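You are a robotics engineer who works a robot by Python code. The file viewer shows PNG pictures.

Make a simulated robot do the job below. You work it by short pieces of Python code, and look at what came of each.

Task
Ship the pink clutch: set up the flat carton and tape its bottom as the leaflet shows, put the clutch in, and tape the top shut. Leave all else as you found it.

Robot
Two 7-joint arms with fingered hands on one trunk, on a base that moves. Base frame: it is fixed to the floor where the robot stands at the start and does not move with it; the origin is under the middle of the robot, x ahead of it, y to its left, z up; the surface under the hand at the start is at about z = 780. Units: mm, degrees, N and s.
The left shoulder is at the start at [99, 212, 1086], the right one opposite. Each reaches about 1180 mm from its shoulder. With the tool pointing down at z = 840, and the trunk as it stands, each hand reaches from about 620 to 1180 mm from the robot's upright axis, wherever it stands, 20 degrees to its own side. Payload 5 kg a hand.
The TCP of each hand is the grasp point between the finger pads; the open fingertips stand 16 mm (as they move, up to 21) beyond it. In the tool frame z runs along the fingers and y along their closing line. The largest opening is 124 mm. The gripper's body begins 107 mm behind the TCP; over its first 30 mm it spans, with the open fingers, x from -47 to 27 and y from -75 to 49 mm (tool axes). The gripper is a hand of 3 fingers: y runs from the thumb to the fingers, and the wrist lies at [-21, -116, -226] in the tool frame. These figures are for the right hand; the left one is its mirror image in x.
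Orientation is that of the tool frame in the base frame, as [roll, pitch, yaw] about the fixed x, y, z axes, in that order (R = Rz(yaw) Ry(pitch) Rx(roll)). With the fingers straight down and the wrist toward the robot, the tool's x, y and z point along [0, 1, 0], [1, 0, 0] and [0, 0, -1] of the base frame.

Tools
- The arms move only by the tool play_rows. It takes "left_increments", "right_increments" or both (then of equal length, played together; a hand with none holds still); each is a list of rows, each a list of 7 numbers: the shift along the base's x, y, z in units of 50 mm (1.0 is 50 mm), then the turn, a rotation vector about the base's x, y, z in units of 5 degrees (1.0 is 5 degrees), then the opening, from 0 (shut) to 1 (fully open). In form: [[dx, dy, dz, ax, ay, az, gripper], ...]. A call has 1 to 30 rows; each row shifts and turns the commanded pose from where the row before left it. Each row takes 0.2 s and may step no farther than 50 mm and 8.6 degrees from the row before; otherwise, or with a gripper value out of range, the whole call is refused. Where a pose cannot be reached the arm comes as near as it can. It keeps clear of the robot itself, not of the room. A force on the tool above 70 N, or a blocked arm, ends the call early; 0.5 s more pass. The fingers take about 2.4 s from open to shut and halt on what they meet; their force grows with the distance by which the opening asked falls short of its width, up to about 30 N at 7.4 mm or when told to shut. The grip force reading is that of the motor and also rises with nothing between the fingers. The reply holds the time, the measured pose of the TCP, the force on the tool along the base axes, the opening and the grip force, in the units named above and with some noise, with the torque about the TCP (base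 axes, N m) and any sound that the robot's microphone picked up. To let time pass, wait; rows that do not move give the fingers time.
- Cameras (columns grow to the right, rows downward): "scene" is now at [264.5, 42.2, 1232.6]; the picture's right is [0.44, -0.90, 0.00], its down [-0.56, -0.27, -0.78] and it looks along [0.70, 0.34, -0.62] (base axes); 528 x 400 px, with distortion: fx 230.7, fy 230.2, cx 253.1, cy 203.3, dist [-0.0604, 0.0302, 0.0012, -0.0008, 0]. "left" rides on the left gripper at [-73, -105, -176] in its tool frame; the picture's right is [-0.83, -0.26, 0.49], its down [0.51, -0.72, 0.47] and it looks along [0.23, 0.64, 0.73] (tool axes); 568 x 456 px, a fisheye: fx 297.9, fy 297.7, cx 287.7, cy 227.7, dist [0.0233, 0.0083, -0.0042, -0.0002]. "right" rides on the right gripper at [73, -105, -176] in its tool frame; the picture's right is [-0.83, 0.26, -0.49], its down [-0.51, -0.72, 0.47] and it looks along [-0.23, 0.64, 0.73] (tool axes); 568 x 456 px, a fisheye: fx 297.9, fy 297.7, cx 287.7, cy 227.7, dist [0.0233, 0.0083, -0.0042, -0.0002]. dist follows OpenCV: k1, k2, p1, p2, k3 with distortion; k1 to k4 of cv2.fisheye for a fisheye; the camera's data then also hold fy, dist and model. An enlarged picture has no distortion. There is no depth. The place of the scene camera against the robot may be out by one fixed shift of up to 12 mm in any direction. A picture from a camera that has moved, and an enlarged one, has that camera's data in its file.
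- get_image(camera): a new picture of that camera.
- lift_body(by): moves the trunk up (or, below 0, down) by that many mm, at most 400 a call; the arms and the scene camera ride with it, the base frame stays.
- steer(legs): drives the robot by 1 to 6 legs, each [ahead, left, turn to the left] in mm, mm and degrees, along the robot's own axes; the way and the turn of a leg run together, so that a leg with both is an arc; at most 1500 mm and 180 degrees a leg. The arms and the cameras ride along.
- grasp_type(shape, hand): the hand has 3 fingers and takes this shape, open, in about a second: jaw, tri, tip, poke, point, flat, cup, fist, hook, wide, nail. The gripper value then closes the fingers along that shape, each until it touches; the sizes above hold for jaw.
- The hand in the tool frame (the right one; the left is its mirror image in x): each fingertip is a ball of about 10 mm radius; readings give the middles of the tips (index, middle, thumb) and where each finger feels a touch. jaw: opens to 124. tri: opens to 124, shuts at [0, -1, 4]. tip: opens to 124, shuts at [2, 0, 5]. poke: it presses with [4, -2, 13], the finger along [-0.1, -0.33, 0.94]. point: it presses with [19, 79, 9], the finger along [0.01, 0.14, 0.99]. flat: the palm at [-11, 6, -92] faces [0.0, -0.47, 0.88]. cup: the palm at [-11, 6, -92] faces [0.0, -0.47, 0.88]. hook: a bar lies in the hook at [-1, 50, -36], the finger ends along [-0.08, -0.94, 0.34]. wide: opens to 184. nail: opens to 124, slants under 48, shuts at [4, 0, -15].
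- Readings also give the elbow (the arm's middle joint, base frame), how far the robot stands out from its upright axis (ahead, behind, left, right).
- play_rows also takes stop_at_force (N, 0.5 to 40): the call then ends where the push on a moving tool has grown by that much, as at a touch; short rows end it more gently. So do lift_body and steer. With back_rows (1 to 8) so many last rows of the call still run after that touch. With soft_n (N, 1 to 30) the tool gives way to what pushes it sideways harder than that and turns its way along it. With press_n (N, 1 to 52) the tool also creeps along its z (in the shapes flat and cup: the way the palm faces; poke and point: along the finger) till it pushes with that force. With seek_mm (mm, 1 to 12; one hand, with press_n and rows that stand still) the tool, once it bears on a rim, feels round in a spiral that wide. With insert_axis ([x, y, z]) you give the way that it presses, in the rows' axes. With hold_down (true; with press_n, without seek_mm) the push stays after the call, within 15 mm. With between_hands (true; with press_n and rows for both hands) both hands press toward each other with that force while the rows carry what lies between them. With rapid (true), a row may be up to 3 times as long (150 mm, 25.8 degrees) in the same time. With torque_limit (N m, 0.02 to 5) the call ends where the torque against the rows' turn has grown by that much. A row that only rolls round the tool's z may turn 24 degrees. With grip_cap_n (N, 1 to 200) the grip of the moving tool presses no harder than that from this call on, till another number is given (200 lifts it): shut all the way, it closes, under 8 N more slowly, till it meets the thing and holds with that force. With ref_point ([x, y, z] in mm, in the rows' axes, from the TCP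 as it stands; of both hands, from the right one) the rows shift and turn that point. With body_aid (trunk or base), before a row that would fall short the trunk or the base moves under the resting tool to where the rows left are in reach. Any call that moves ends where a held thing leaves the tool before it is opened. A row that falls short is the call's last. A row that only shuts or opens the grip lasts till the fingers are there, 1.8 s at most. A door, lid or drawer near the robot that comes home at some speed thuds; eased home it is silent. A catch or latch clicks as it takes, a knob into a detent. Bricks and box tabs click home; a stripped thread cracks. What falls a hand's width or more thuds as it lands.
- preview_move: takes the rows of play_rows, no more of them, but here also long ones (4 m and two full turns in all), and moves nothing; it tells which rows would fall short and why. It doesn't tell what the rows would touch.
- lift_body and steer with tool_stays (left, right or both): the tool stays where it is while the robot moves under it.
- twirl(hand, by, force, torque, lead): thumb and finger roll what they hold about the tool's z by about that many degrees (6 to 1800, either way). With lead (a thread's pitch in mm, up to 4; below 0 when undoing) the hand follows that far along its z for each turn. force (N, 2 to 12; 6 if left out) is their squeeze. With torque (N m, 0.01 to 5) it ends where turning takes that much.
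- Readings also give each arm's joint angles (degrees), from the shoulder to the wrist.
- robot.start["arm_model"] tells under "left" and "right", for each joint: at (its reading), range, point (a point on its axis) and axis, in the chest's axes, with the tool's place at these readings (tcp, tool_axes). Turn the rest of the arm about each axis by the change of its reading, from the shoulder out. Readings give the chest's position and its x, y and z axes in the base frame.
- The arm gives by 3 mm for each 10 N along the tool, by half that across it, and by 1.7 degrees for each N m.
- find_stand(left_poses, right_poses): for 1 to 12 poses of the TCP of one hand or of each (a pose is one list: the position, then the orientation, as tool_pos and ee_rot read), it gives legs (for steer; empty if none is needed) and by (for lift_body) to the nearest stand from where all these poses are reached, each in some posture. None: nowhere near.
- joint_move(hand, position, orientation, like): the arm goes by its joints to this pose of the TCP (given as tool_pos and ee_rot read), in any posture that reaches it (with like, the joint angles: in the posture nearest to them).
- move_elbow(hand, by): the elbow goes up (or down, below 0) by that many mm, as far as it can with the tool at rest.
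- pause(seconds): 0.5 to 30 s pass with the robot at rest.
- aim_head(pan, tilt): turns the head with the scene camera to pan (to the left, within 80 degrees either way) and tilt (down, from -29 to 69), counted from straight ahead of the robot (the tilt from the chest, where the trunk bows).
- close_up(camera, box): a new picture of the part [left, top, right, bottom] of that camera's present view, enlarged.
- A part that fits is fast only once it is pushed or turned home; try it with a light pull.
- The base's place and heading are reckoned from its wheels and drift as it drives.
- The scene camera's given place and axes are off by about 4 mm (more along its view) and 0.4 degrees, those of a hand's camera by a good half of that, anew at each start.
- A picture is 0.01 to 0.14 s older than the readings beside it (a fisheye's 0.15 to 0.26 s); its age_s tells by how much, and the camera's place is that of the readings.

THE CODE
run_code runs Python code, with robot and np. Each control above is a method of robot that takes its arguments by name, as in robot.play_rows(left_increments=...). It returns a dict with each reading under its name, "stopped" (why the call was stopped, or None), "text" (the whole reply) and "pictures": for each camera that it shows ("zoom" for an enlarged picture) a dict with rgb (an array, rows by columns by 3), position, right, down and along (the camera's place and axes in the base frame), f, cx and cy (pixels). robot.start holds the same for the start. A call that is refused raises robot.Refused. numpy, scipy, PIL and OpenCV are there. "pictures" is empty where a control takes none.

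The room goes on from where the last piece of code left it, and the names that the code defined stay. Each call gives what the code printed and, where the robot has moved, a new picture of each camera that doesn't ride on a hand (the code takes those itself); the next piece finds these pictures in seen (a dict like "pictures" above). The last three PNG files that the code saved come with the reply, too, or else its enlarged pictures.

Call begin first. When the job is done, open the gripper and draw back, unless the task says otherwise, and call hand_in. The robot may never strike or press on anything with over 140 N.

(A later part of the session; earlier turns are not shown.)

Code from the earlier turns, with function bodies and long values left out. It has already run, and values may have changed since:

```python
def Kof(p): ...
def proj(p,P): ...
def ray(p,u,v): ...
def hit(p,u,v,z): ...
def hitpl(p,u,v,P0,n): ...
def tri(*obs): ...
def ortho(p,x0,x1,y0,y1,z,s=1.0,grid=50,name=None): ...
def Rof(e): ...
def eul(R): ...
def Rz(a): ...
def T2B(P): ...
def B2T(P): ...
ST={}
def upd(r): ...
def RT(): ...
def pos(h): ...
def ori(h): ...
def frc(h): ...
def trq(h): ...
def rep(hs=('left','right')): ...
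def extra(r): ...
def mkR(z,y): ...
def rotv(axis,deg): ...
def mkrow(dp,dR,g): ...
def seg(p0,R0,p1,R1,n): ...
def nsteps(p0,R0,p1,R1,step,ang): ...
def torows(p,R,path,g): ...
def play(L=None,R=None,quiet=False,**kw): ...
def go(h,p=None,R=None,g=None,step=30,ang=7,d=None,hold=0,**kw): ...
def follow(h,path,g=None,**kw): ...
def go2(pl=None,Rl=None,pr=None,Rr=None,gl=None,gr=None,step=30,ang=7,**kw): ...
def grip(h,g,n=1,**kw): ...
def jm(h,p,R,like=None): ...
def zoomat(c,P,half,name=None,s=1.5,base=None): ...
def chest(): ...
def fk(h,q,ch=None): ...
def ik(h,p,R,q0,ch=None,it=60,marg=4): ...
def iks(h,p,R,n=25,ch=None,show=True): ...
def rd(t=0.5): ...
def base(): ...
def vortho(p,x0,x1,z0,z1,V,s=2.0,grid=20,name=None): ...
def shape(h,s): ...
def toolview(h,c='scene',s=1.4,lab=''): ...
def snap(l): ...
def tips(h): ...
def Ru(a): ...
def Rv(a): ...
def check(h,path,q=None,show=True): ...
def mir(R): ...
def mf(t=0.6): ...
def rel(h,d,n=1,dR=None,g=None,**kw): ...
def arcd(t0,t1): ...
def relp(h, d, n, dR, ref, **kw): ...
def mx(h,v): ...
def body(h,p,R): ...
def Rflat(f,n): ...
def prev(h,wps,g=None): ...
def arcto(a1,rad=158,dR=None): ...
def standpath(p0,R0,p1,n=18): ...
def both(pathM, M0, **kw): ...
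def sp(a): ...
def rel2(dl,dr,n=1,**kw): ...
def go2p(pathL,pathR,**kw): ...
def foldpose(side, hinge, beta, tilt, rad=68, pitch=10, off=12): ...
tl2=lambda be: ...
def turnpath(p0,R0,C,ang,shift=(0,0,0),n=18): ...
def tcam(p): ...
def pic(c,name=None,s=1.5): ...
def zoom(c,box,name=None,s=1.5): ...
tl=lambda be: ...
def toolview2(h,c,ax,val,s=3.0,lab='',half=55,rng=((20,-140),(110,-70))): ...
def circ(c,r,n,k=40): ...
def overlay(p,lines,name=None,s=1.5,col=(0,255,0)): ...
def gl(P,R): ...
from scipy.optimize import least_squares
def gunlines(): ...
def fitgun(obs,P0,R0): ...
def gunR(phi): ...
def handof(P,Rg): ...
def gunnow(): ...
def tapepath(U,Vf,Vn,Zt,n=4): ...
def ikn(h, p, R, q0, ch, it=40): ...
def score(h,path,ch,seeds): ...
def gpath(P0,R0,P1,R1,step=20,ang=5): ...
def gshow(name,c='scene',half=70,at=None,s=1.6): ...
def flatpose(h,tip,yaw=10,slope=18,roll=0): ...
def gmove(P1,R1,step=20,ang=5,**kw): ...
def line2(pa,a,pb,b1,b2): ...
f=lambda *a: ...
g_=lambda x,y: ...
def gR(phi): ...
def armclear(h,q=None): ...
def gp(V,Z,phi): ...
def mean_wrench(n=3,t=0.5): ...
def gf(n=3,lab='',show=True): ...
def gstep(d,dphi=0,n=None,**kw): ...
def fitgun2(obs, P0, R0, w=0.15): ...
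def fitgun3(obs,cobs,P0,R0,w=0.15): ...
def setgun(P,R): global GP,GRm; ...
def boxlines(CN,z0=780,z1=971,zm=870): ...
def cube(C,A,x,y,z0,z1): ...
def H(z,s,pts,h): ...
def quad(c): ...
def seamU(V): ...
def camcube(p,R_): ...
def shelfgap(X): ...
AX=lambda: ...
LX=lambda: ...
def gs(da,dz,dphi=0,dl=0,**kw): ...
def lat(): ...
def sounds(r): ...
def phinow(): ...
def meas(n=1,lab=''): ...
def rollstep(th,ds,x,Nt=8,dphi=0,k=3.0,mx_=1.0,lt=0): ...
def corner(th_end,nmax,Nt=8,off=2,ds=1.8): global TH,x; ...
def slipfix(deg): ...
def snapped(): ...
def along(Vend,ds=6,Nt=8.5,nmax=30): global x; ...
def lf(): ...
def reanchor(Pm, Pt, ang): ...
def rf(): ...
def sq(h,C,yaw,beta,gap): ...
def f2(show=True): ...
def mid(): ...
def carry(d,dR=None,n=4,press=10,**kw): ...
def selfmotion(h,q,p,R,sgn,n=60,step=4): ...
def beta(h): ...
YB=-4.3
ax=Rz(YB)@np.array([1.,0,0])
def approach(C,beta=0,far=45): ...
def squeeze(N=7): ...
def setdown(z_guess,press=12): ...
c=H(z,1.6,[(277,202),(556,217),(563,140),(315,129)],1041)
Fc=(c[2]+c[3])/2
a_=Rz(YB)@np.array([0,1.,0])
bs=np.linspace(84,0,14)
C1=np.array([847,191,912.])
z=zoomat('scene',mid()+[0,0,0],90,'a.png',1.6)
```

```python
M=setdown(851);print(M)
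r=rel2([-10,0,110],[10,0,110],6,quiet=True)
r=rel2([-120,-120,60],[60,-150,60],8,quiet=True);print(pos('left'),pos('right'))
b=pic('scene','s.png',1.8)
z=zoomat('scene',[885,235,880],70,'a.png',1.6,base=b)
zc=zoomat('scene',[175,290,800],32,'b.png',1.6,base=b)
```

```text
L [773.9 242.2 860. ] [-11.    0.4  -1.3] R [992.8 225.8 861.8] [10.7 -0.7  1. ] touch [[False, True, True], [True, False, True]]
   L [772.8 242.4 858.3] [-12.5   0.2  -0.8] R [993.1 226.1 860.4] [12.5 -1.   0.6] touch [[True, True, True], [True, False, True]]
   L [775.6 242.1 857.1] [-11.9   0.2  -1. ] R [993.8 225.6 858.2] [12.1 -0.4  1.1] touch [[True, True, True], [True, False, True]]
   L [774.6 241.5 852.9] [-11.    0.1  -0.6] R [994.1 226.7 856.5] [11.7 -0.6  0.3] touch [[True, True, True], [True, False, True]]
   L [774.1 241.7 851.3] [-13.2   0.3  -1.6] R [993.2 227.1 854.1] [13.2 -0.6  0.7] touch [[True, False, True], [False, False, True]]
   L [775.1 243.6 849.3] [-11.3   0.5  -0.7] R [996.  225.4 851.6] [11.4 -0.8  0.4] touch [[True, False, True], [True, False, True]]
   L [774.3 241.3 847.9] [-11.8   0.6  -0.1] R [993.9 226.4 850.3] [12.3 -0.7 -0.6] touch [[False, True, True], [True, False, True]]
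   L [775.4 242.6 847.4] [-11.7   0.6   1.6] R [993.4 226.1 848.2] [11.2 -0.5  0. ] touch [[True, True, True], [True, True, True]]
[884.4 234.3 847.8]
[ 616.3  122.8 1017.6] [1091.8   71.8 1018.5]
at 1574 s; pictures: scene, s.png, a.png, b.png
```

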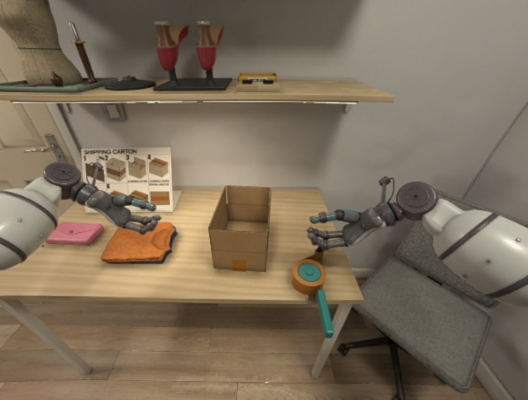

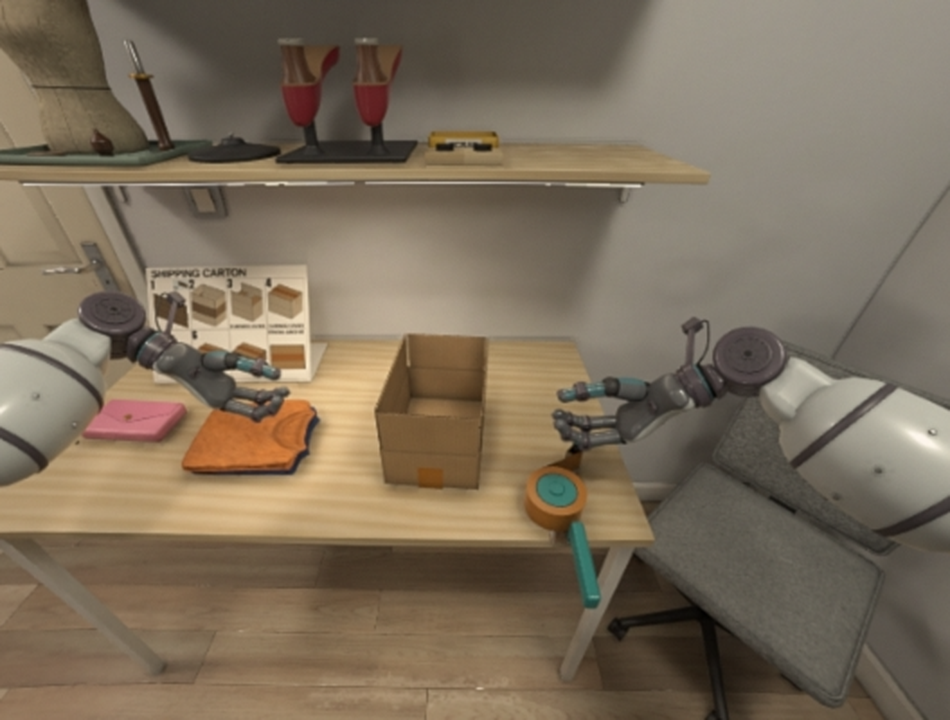

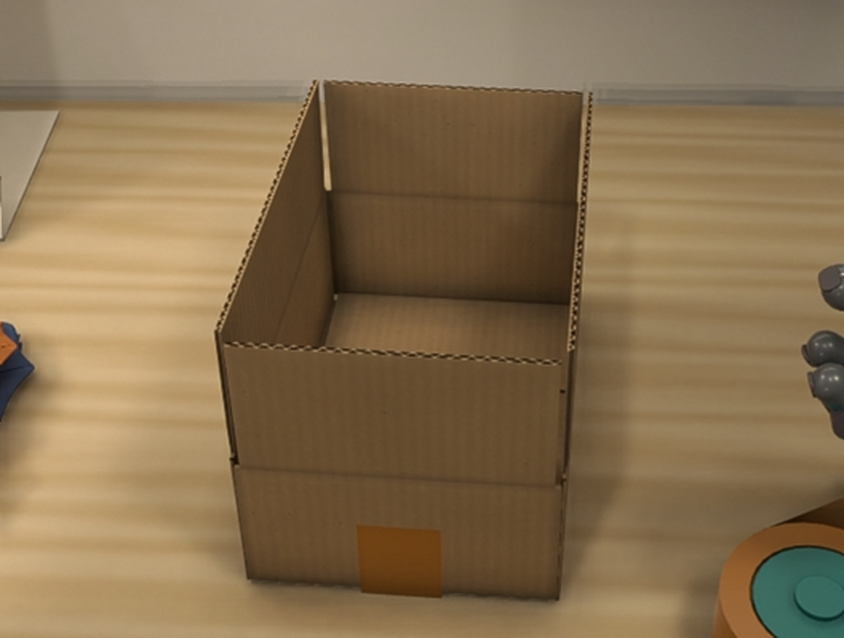

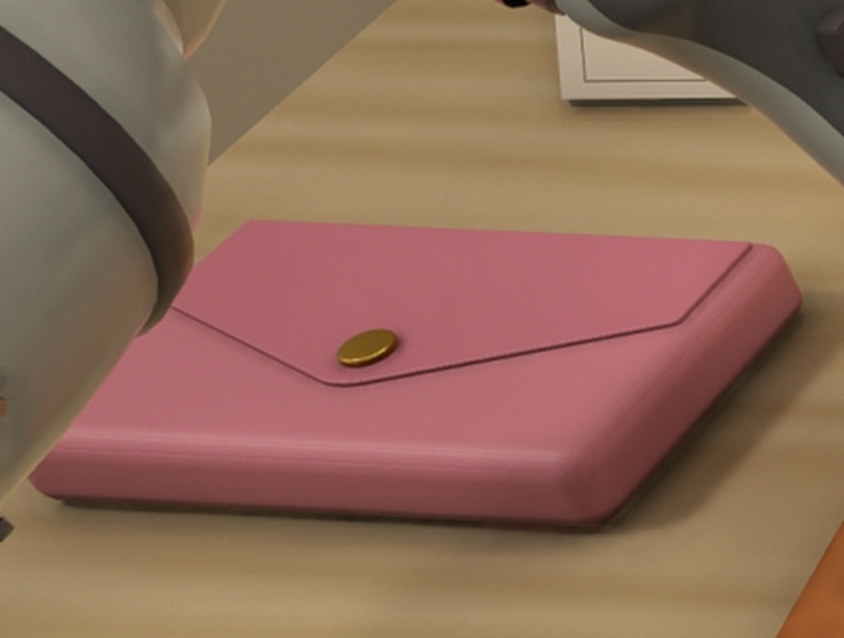

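```python
cb=H(z,1.6,[(246,579),(561,599)],781);print(cb);ct=H(z,1.6,[(219,331),(572,350),(590,93),(317,81)],976);quad(ct)
RD=lambda h,y=[0,1,0]: mkR([0,0,-1],y)
Rl=mkR([0,0,-1],[0.5,1,0]);Rr=mkR([0,0,-1],[-0.5,1,0])
check('left',seg(pos('left'),ori('left'),np.array([640,-30,1040.]),Rl,14));check('right',seg(pos('right'),ori('right'),np.array([1130,-60,1040.]),Rr,14))
r=go2([640,-30,1040.],Rl,[1130,-60,1040.],Rr,quiet=True);print(r['stopped'],ST['left_joint angles'],ST['right_joint angles'])
r=upd(robot.steer(legs=[[40,400,0]]));extra(r);print(base())
b=pic('scene','s.png',1.8)
zc=zoomat('scene',[175,290,800],42,'b.png',1.6,base=b)
```

```text
[[781.  115.3]
 [966.4 102.2]]
[[787.0, 113.0], [965.5, 100.0], [988.4, 347.7], [810.3, 361.6]] short dir -4.3 long dir 84.7 skew -1.0 len 179.0 250.0
check left err 0.0 margin 16 q [ 65.  70. -35. 128.  69. -70.  23.] elbow [ 270. -433. 1157.]
check right err 0.0 margin 8 q [ 74.  67. -46. 136.  62. -75.  36.] elbow [1565. -380. 1155.]
None [64.9, 70.0, -35.5, 127.9, 68.3, -70.7, 23.1] [73.9, 66.9, -46.4, 135.8, 62.2, -74.5, 36.4]
[ 525.7 -591.2   90.5]
at 1583 s; pictures: scene, s.png, b.png
```

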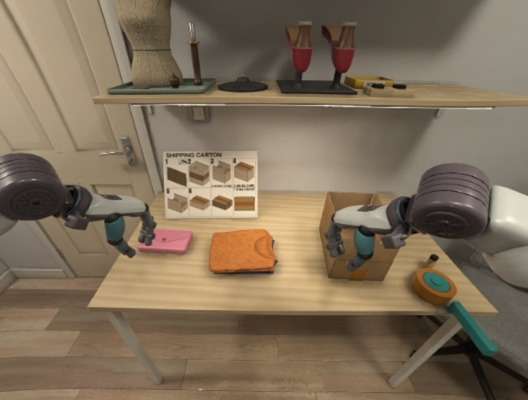

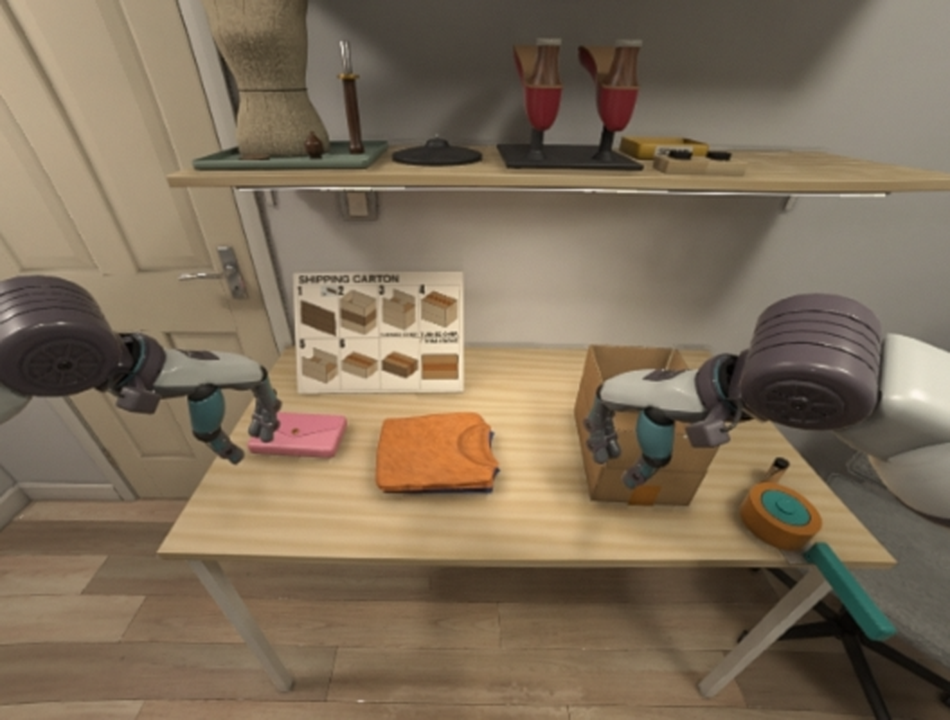

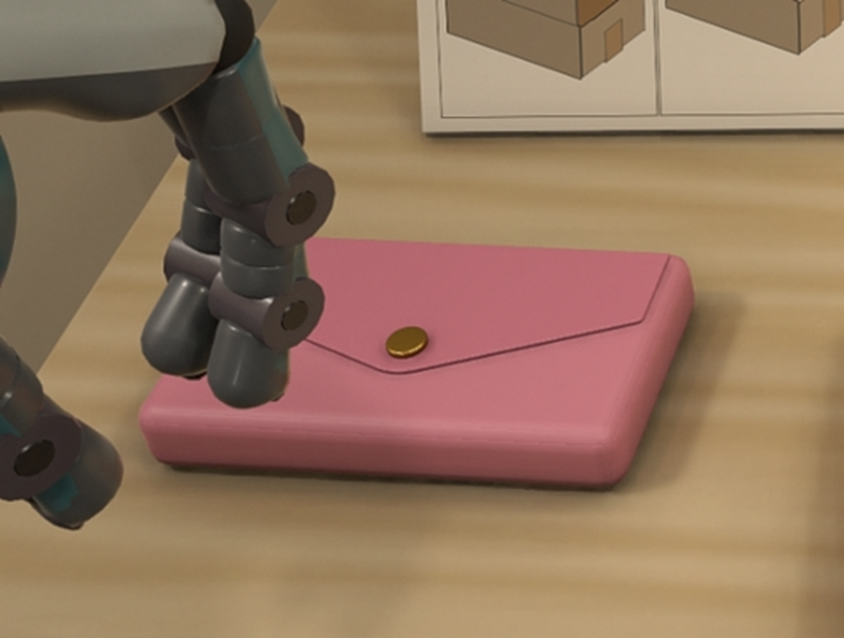

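```python
print(B2T(ST['left_elbow']))
r=go('left',[235,190,980],mkR([0,0,-1],[0,1,0]),g=1.0,quiet=True);print(r['stopped'],ST['left_joint angles'],B2T(ST['left_elbow']))
zl=zoomat('left',[180,295,800],110,'a.png',1.5)
zc=zoomat('scene',[175,290,800],42,'b.png',1.6)
```

```text
[-128.6 -392.3 1155.2]
None [72.8, 49.8, -42.6, 105.3, 44.7, -80.0, 39.0] [ -36.6 -265.3 1080.2]
at 1585 s; pictures: scene, a.png, b.png
```

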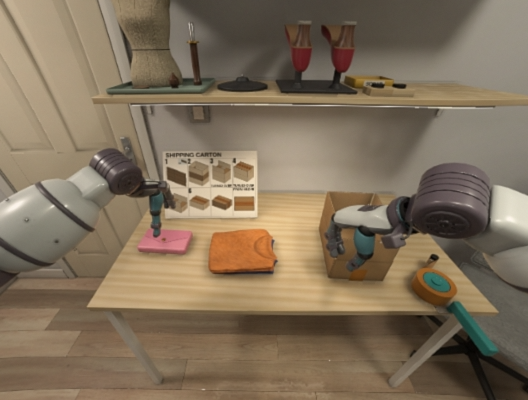

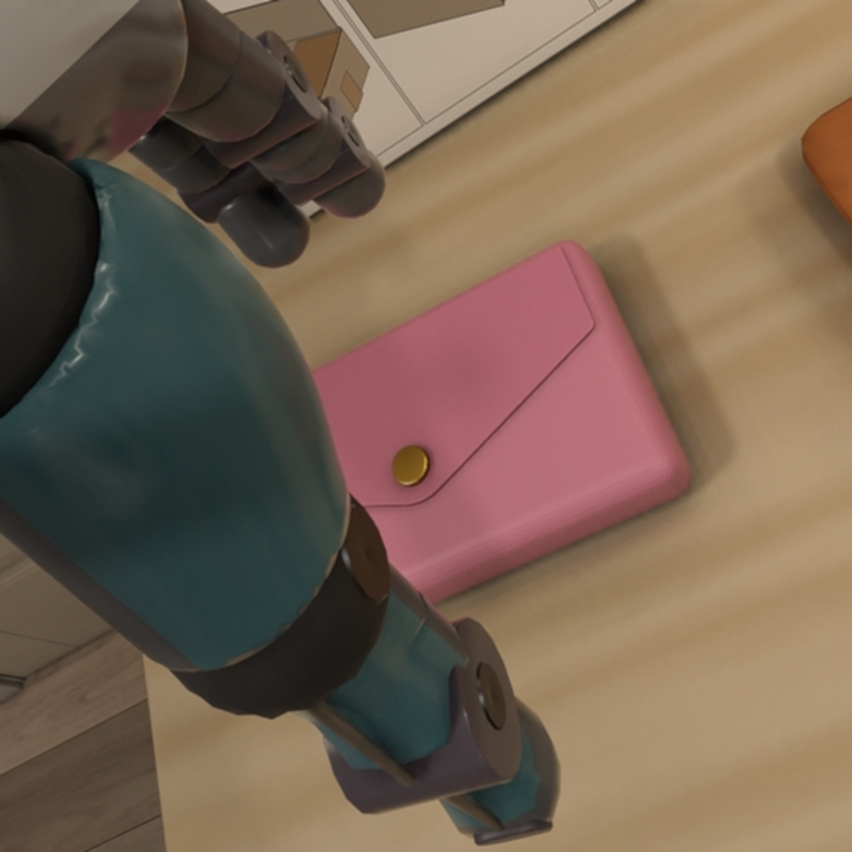

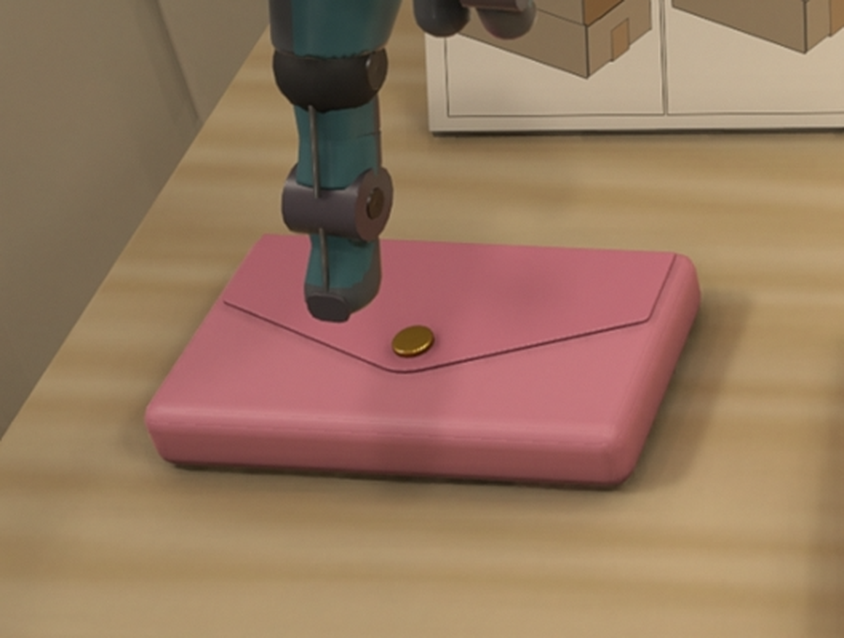

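```python
print('button',tri((zl,410/1.5,465/1.5),(zc,412/1.6,340/1.6)))
print('flap corner',tri((zl,594/1.5,325/1.5),(zc,648/1.6,320/1.6)))
print('flap rear',tri((zl,561/1.5,244/1.5),(zc,675/1.6,254/1.6)))
sil=[(zc,1.6,[(265,235),(450,242),(670,252),(692,262),(700,292),(668,385),(632,473),(612,484),(400,474),(175,464),(152,440),(146,415),(200,335),(240,268)]),
     (zl,1.5,[(320,369),(450,300),(560,242),(585,252),(640,365),(690,470),(680,494),(560,547),(440,600)])]
def rb(x):
    cx,cy,a,L,W,Hh,r=x;return np.array([cx,cy,780+Hh/2]),Rz(a),np.array([L,W,Hh])/2-r,r
def f(x):
    c,R_,hs,r=rb(x);e=[]
    for p,s,pts in sil:
        for u,v in pts:
            d=ray(p,(u+.5)/s-.5,(v+.5)/s-.5);t0=(c-p['position'])@d
            X=(p['position']+np.outer(t0+np.linspace(-150,150,1200),d)-c)@R_
            q=np.abs(X)-hs;e.append((np.linalg.norm(np.maximum(q,0),axis=1)+np.minimum(q.max(1),0)-r).min())
    return np.array(e)
o=least_squares(f,[180,295,0,180,115,32,9],diff_step=1e-3,x_scale=[1,1,.3,1,1,1,1]);print(o.x.round(1),o.fun.round(1));CL=o.x
```

```text
button (array([175.8, 262.1, 816.8]), array([2.2, 2.2]))
flap corner (array([261.3, 284.6, 805.4]), array([1.8, 1.8]))
flap rear (array([263. , 326. , 803.7]), array([1.3, 1.3]))
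[ 176.   277.9   -3.3  182.6  107.4   23.7 -415.2] [ 0.8  1.   0.8  0.3  0.8  1.3  1.2 -1.4 -1.4 -1.2 -1.   0.2 -0.1  0.8 -1.8 -0.9 -0.3 -2.2 -1.2  0.2 -0.   0.7  1.6]
at 1585 s; pictures: none, as the robot has not moved
```

```python
o=least_squares(f,[177,280,-3,186,110,28,8],diff_step=2e-3,bounds=([100,200,-20,150,80,15,5],[250,350,20,220,140,45,12]));print(o.x.round(1),o.fun.round(1));CL=o.x
cx,cy,a,L,W,Hh,rr=CL
cc=np.array([[cx,cy]])+np.array([[-L/2,-W/2],[L/2,-W/2],[L/2,W/2],[-L/2,W/2]])@Rz(a)[:2,:2].T
overlay(zc,boxlines(cc,780,780+Hh,780+Hh/2),'b.png',1.6)
# side view of the right hand to read its outline
print(pos('right'))
r=go('right',[760,-60,1060],mkR([0,0,-1],[-1,0,0]),g=0.88,quiet=True);print(r['stopped'],ST['right_joint angles'],ST['right_fingertips'])
p,R_=pos('right'),ori('right');zh=zoomat('scene',p+R_@[0,-30,-100],110)
Ls=[[p+R_@[0,y,0],p+R_@[0,y,-220]] for y in (-127,-88,0,88)]+[[p+R_@[0,-140,-k],p+R_@[0,100,-k]] for k in (0,50,100,150,200)]
overlay(zh,Ls,'a.png',1.8);
```

```text
[177.2 275.8  -2.9 183.2 106.8  29.5   5. ] [ 1.1  0.9  0.2  1.3  2.   1.8  1.3 -0.8 -1.2 -1.4  0.2  0.  -0.8  0.3 -1.6 -0.7 -0.1 -2.6 -2.4 -1.1  0.1  0.8  1.6]
[ 732.9  -23.4 1040.5]
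None [75.1, 67.5, -43.0, 122.2, 107.9, -77.7, -40.9] [[8.8, 63.9, 5.2], [-15.7, 63.7, 5.4], [0.2, -65.8, 4.7]]
at 1588 s; pictures: scene, b.png, a.png
```

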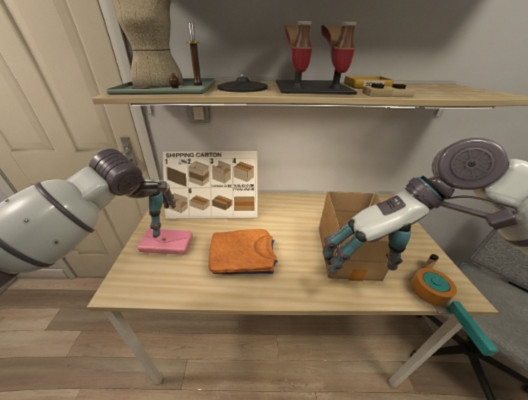

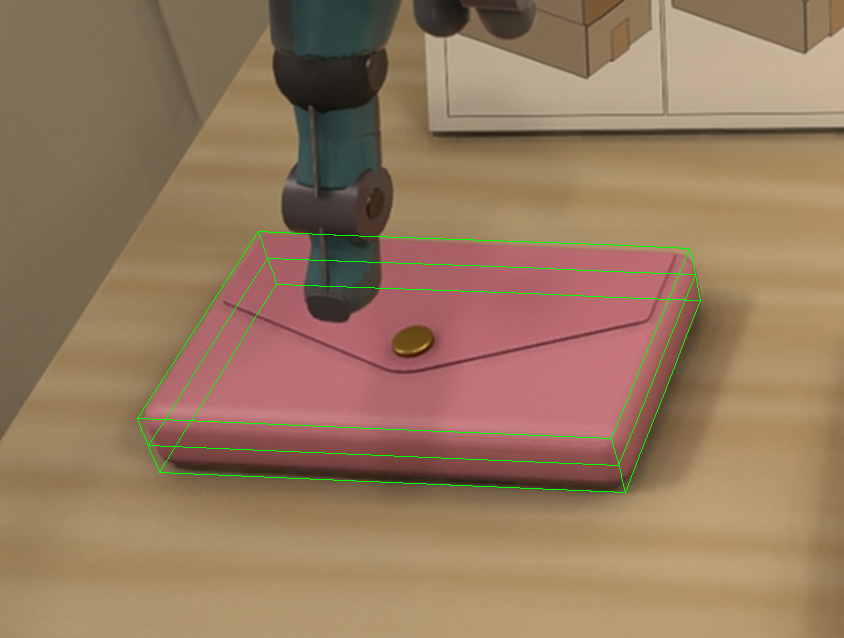

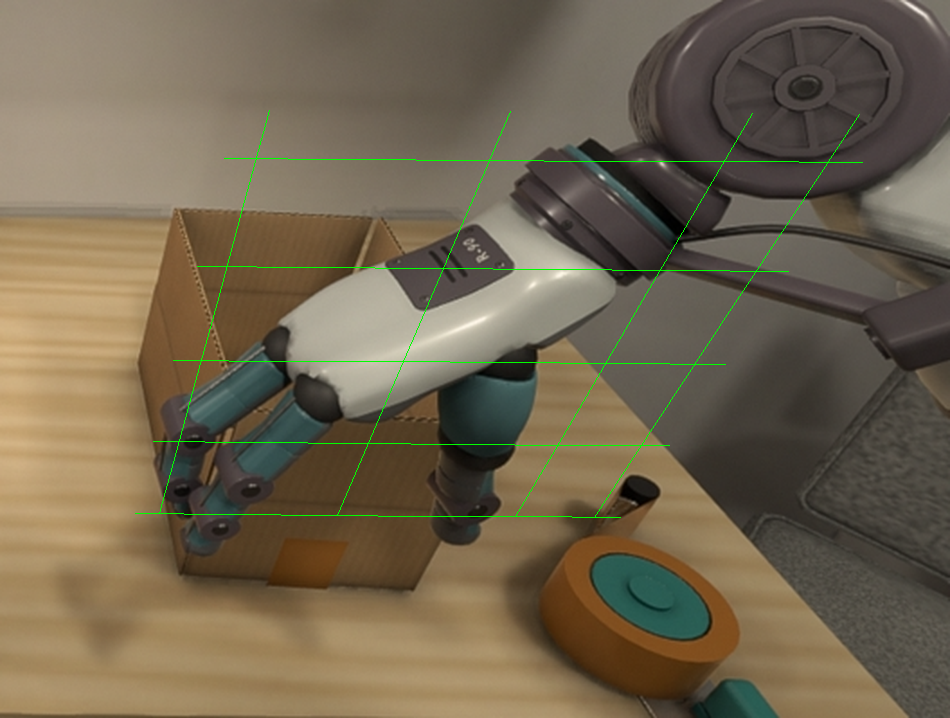

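```python
r=go('right',[780,-120,1060],mkR([0,0,-1],[-0.6,1,0]),quiet=True)
Rc=Rz(-2.9)@Ru(-3)@mkR([0,0,-1],[0,1,0]);Pc=np.array([179,277,803.])
check('left',seg(pos('left'),ori('left'),Pc+[0,0,45],Rc,6)+[(Pc,Rc)])
r=go('left',Pc+[0,0,60],Rc,quiet=True);r=go('left',Pc+[0,0,30],Rc,step=6,quiet=True);print(tips('left'))
zl=zoomat('left',[180,277,810],130);overlay(zl,boxlines(cc,780,780+Hh,780+Hh/2),'a.png',1.5)
zc=zoomat('scene',[175,280,820],42,'b.png',1.6)
```

```text
check left err 0.0 margin 38 q [ 70.  42. -46.  78.  45. -61.  22.] elbow [  12. -246. 1034.]
[[191.5 347.4 824.8]
 [166.8 348.4 823.7]
 [175.6 205.1 833.4]]
at 1594 s; pictures: scene, a.png, b.png
```

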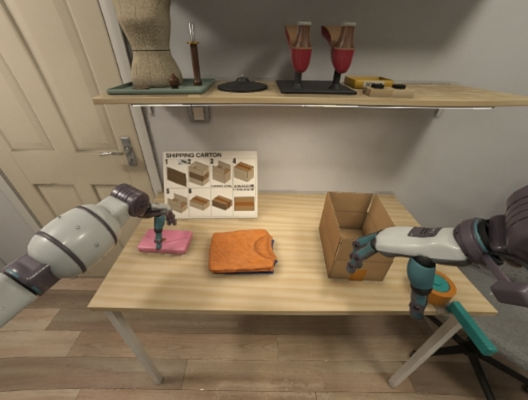

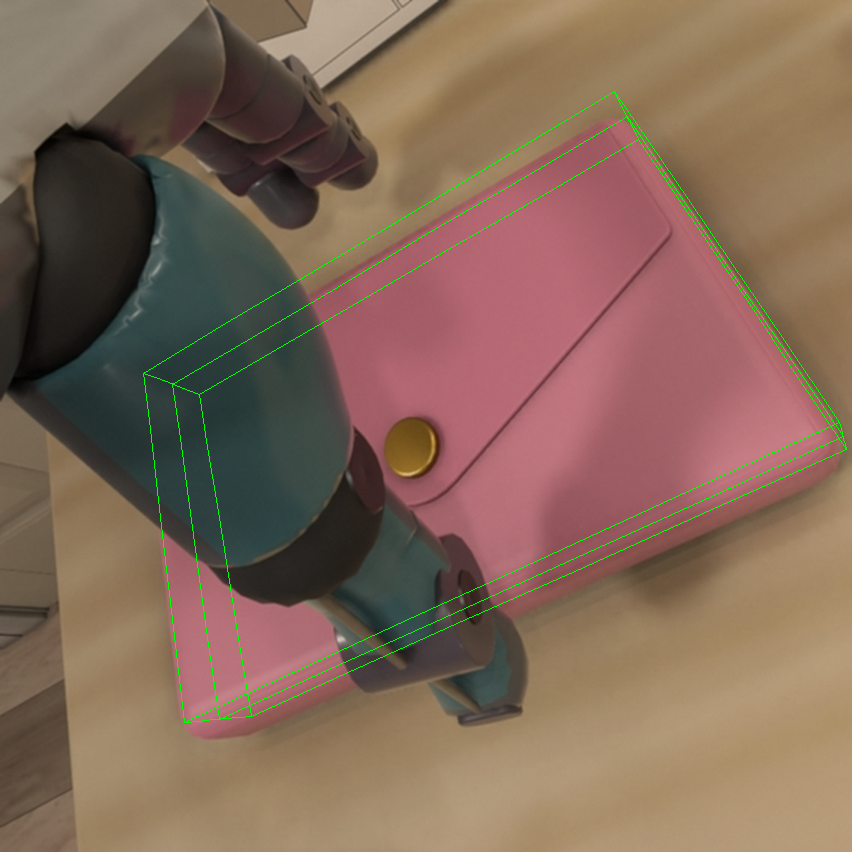

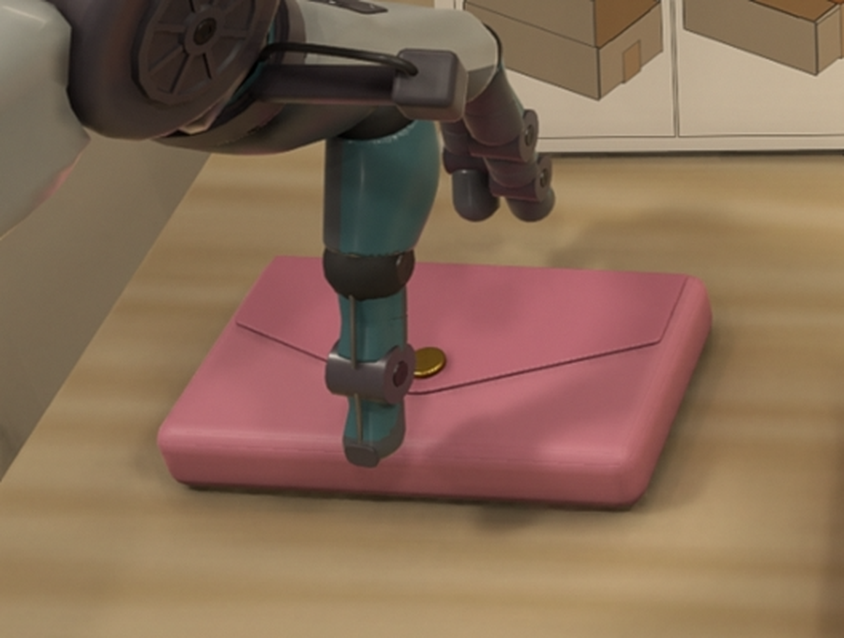

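```python
sil=[sil[1],(zl,1.5,[(310,300),(460,210),(612,122),(632,130),(740,285),(838,435),(835,470),(700,532),(515,613),(350,692),(220,738),(183,715),(175,620),(163,520)])]
def g_(x): return f(np.r_[x,28.5,8])
o=least_squares(g_,[177,268,-3,184,108],x_scale=[1,1,.3,1,1],diff_step=3e-3);print(o.x.round(1),o.fun.round(1))
print('button',tri((sil[0][0],410/1.5,465/1.5),(zl,411/1.5,446/1.5)))
cx,cy,a,L,W=o.x
cc=np.array([[cx,cy]])+np.array([[-L/2,-W/2],[L/2,-W/2],[L/2,W/2],[-L/2,W/2]])@Rz(a)[:2,:2].T
overlay(zl,boxlines(cc,780,808,794),'a.png',1.5);
```

```text
[174.1 273.1  -2.  186.8 109.3] [ 1.9  1.9  1.8 -0.1 -0.8 -0.2 -1.6 -1.7 -1.7 -2.2 -2.5 -1.4  0.5  0.4  0.7  2.1  1.4  0.4  0.9 -0.2  0.9 -0.3 -0.6]
button (array([186.4, 245.6, 848.1]), array([0.3, 0.3]))
at 1594 s; pictures: a.png
```

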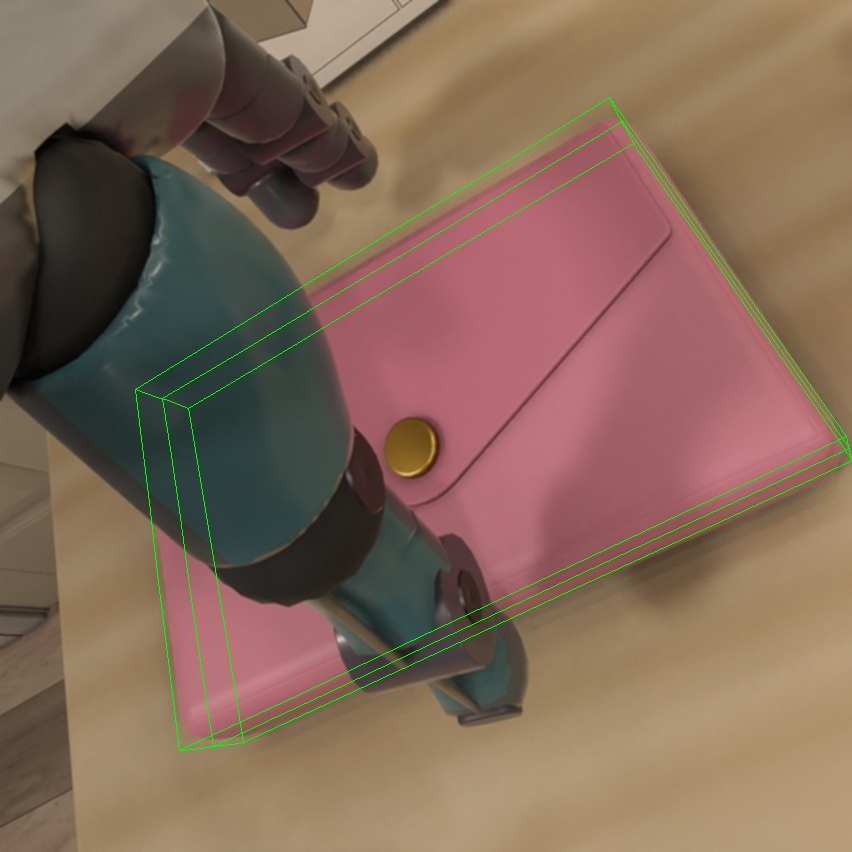

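```python
Rc=Rz(-2.2)@Ru(-3)@mkR([0,0,-1],[0,1,0]);Pc=np.array([176.5,272.5,803.])
r=go('left',Pc+[0,0,28],Rc,step=4,quiet=True)
r=go('left',Pc,Rc,step=3,quiet=True,stop_at_force=3);print(r['stopped'],tips('left'))
if not r['stopped']:
    r=grip('left',0.88,2,quiet=True);r=grip('left',0.0,3,grip_cap_n=15,quiet=True);print(ST['left_finger_gap'],ST['left_grip_force'],ST.get('left_touch'));lf()
    r=rel('left',[0,0,20],5,quiet=True);lf();print(trq('left'))
zc=zoomat('scene',[175,280,820],42,'b.png',1.6)
```

```text
None [[186.9 345.  794.5]
 [162.2 345.8 793.4]
 [172.3 202.6 803.7]]
110.0 15.2 [[-9.2, 55.9, -12.4], [15.9, 56.1, 4.9], [-0.8, -54.9, -7.7]]
   left tips [[187.0, 337.0, 793.0], [162.0, 337.0, 793.0], [174.0, 208.0, 800.0]] [ 0.3 -0.2  0.4]
   left tips [[186.0, 340.0, 813.0], [161.0, 337.0, 812.0], [171.0, 207.0, 821.0]] [ 0.2 -0.1 -2.3]
[0. 0. 0.]
at 1602 s; pictures: scene, b.png
```

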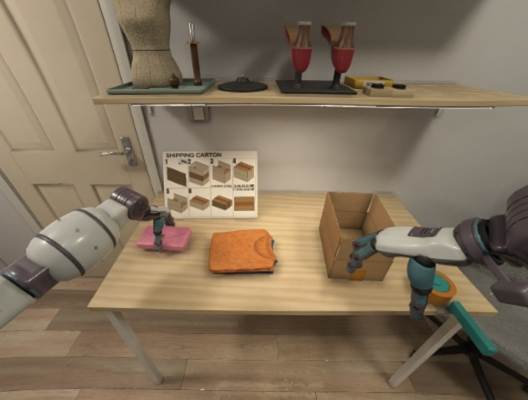

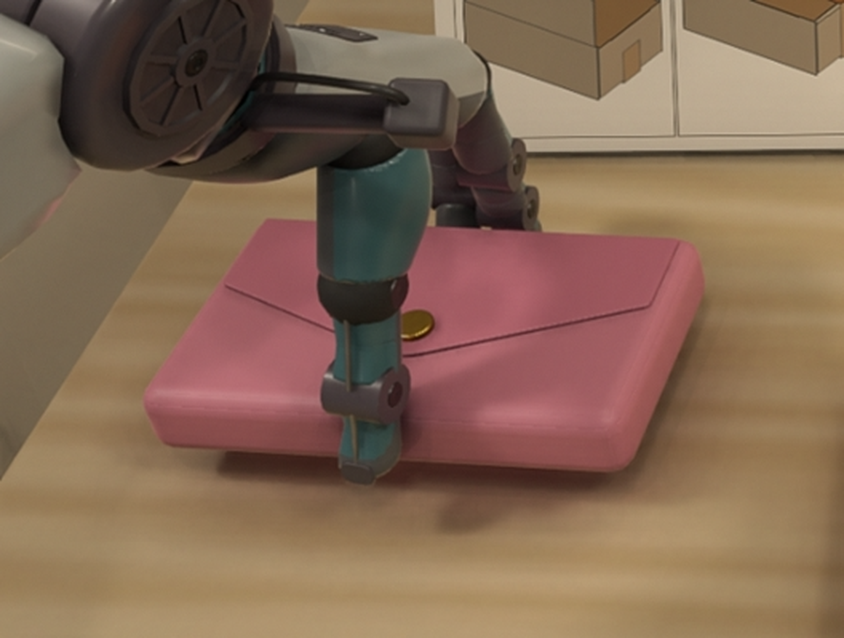

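```python
r=go('left',d=[0,-20,90],step=15,quiet=True)
Rin=Rz(-90-4.8+2.2)@Rc
r=go('left',[330,130,1020],Rz(-45)@Rc,step=20,ang=5,quiet=True);lf();print(ST['left_joint angles'],ST['left_finger_gap'])
ch=chest()
for d in ([300,30,0],[300,80,0],[250,80,0]):
    q=np.array(ST['left_joint angles']);s=''
    for p in ([886,215,1020],[886,228,900],[886,230,808]):
        q,e,m,pts=ikn('left',np.array(p,float),Rin,q,(ch[0]+d,ch[1]));s+=' | e%.0f m%.0f'%(e,m)
    print(d,s,q.round(),pts[3].round())
r=upd(robot.steer(legs=[[70,-300,0]]));extra(r);print(base(),pos('left'))
b=pic('scene');z=zoomat('scene',[885,235,900],70,'a.png',1.6,base=b)
```

```text
left tips [[384.0, 168.0, 1013.0], [365.0, 183.0, 1013.0], [282.0, 85.0, 1022.0]] [-0.2  0.3 -2.6]
[77.8, 48.0, -44.0, 106.3, 72.7, -78.3, -2.6] 113.1
[300, 30, 0]  | e0 m37 | e0 m42 | e0 m40 [ 85.  17. -68.  65.  88. -69. -57.] [ 506.  -84. 1062.]
[300, 80, 0]  | e0 m38 | e0 m44 | e0 m45 [ 83.  22. -70.  77.  86. -67. -50.] [ 469.  -51. 1053.]
[250, 80, 0]  | e0 m39 | e0 m42 | e0 m40 [ 84.  17. -71.  74.  85. -66. -48.] [ 457.  -39. 1053.]
   >> left_touch: [[-8.5, 54.2, -10.2], [16.3, 54.6, 5.8], [-1.5, -54.9, -6.2]]
[ 828.2 -520.4   89.9] [ 635.5  204.4 1020.6]
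at 1611 s; pictures: scene, a.png
```

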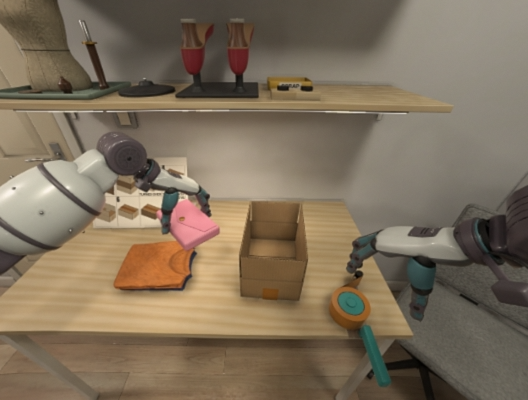

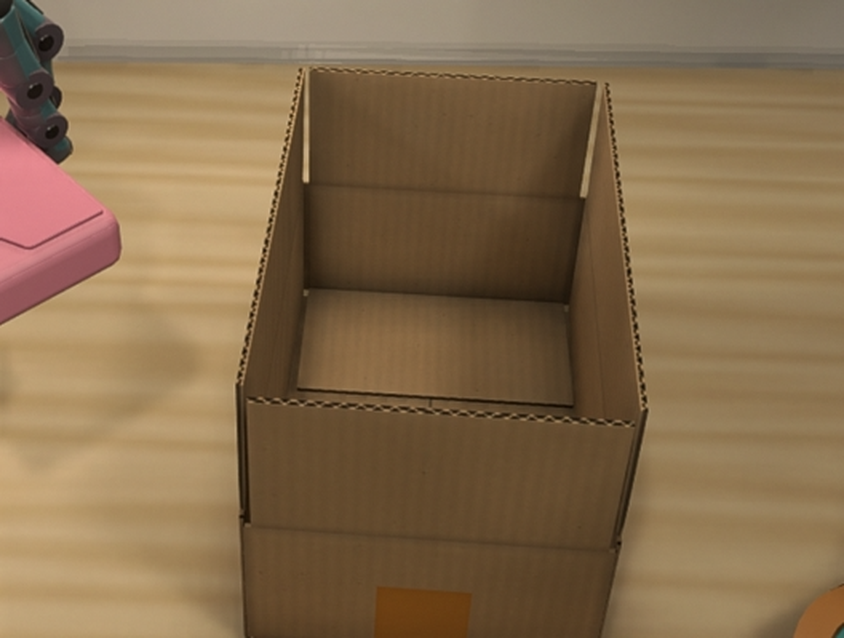

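```python
ct=H(z,1.6,[(240,384),(644,409),(607,83),(301,69)],976);quad(ct);Cb=ct.mean(0);print(Cb)
Pin=np.array([Cb[0]-3,Cb[1]-10,1022])
r=go('left',Pin,Rin,step=15,ang=4,quiet=True);lf();print(ST['left_joint angles'],ST['left_finger_gap'],body('left',pos('left'),ori('left')))
z=zoomat('scene',[885,235,950],75,'a.png',1.6)
zl=pic('left');overlay(zl,boxlines(ct,884,976,976),'b.png',1.7);
```

```text
[[792.9, 117.7], [970.4, 103.5], [996.7, 351.0], [817.3, 365.2]] short dir -4.6 long dir 84.2 skew -1.3 len 178.0 249.0
[894.3 234.3]
   left tips [[959.0, 211.0, 1015.0], [957.0, 235.0, 1015.0], [829.0, 230.0, 1024.0]] [-0.1 -0.  -2.2]
[88.9, 19.3, -53.4, 84.5, 84.3, -86.9, -39.1] 113.3 {'cam': array([ 793.,  160., 1205.]), 'wrist': array([ 792.,  254., 1256.]), 'heel': array([ 808.,  232., 1184.]), 'thumbbase': array([ 847.,  223., 1091.]), 'knuckle': array([ 934.,  221., 1117.])}
at 1615 s; pictures: scene, a.png, b.png
```

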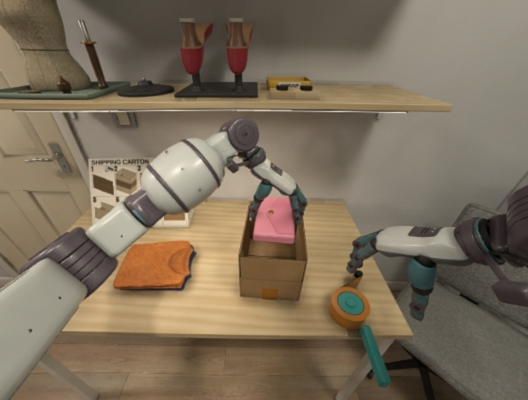

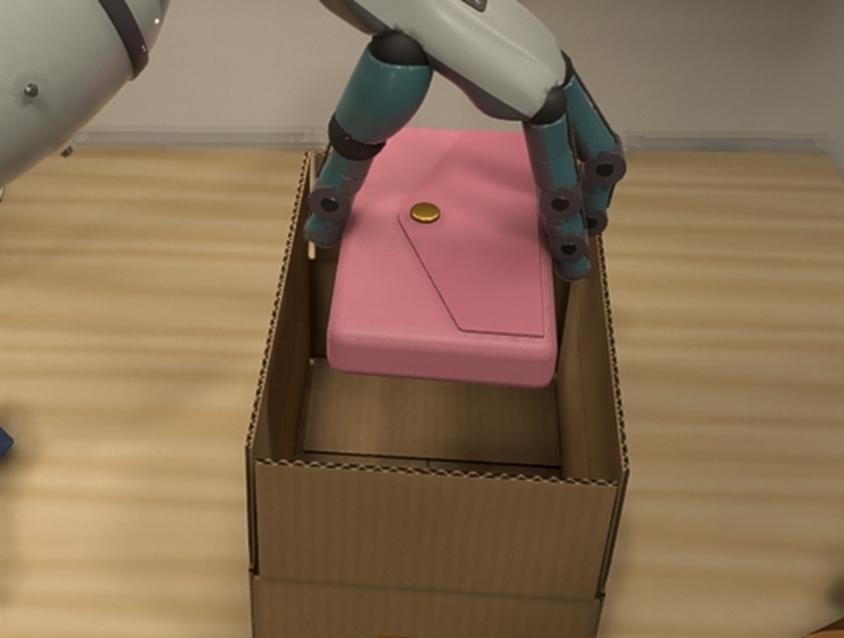

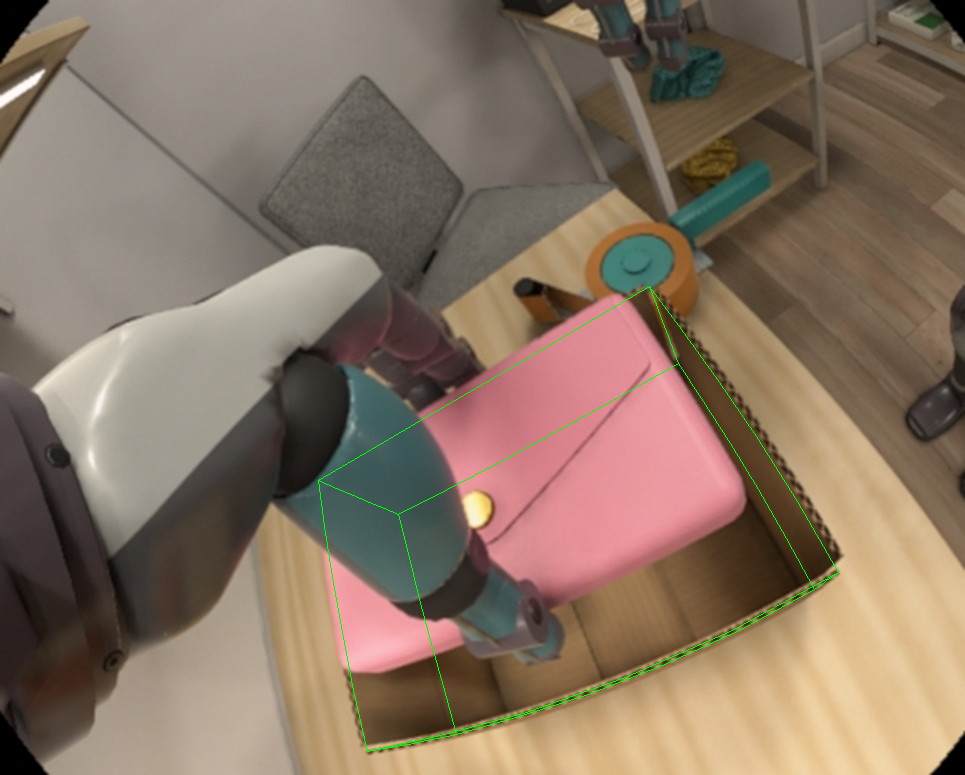

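```python
r=rel('left',[-5,5,-15],3,quiet=True)
r=rel('left',[0,0,-100],25,quiet=True,stop_at_force=2.5);print(r['stopped']);lf()
z=zoomat('scene',[885,235,930],65,'a.png',1.6)
```

```text
None
   left tips [[952.0, 214.0, 898.0], [951.0, 239.0, 898.0], [822.0, 234.0, 907.0]] [-0.1  0.2 -2.7]
at 1623 s; pictures: scene, a.png
```

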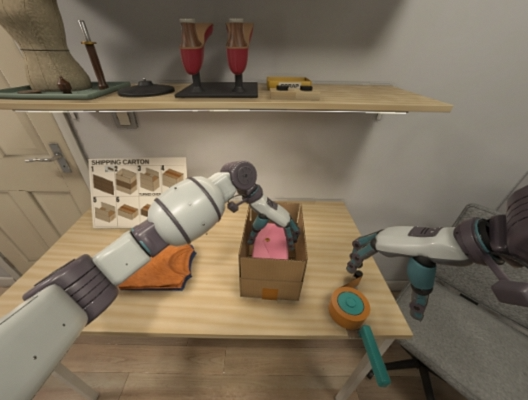

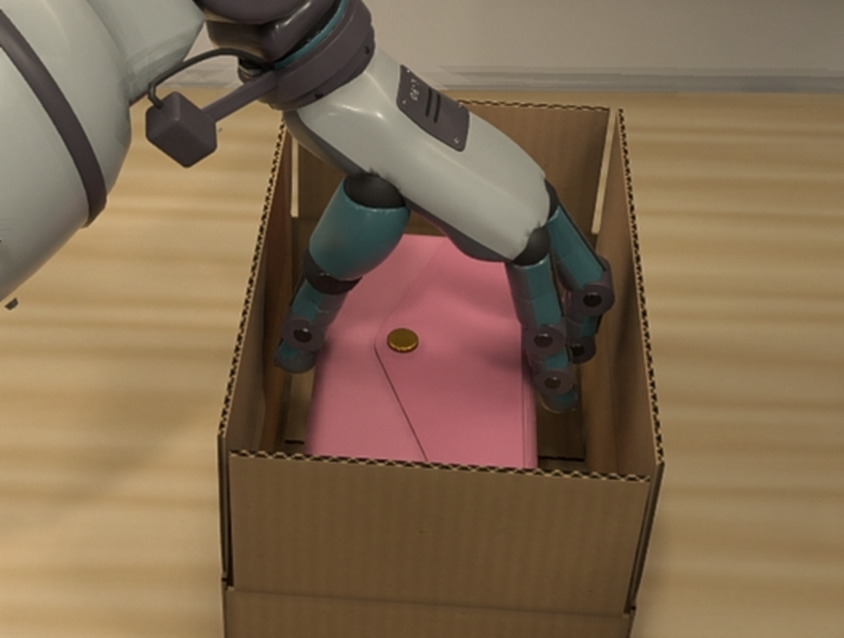

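```python
print(pos('left'))
r=rel('left',[3,0,-70],16,quiet=True,stop_at_force=2.5);print(r['stopped']);lf()
if not r['stopped']:
    r=rel('left',[0,0,-32],16,quiet=True,stop_at_force=2.0);print(r['stopped']);lf()
print(pos('left'),trq('left'))
z=zoomat('scene',[860,235,930],65,'a.png',1.6);pic('left','b.png',1.6);
```

```text
[887.5 228.2 907.6]
None
   left tips [[955.0, 214.0, 829.0], [954.0, 239.0, 830.0], [825.0, 234.0, 838.0]] [ 0.3 -0.1 -2.3]
stopped in row 15 (left hand): the force on the tool changed by as much as was asked; the commanded pose now lies on the row's line, as far along as the tool got
   left tips [[955.0, 213.0, 804.0], [954.0, 239.0, 804.0], [824.0, 235.0, 813.0]] [ 0.4  0.  -2. ]
[890.4 227.7 813.6] [0.1 0.1 0. ]
at 1631 s; pictures: scene, a.png, b.png
```

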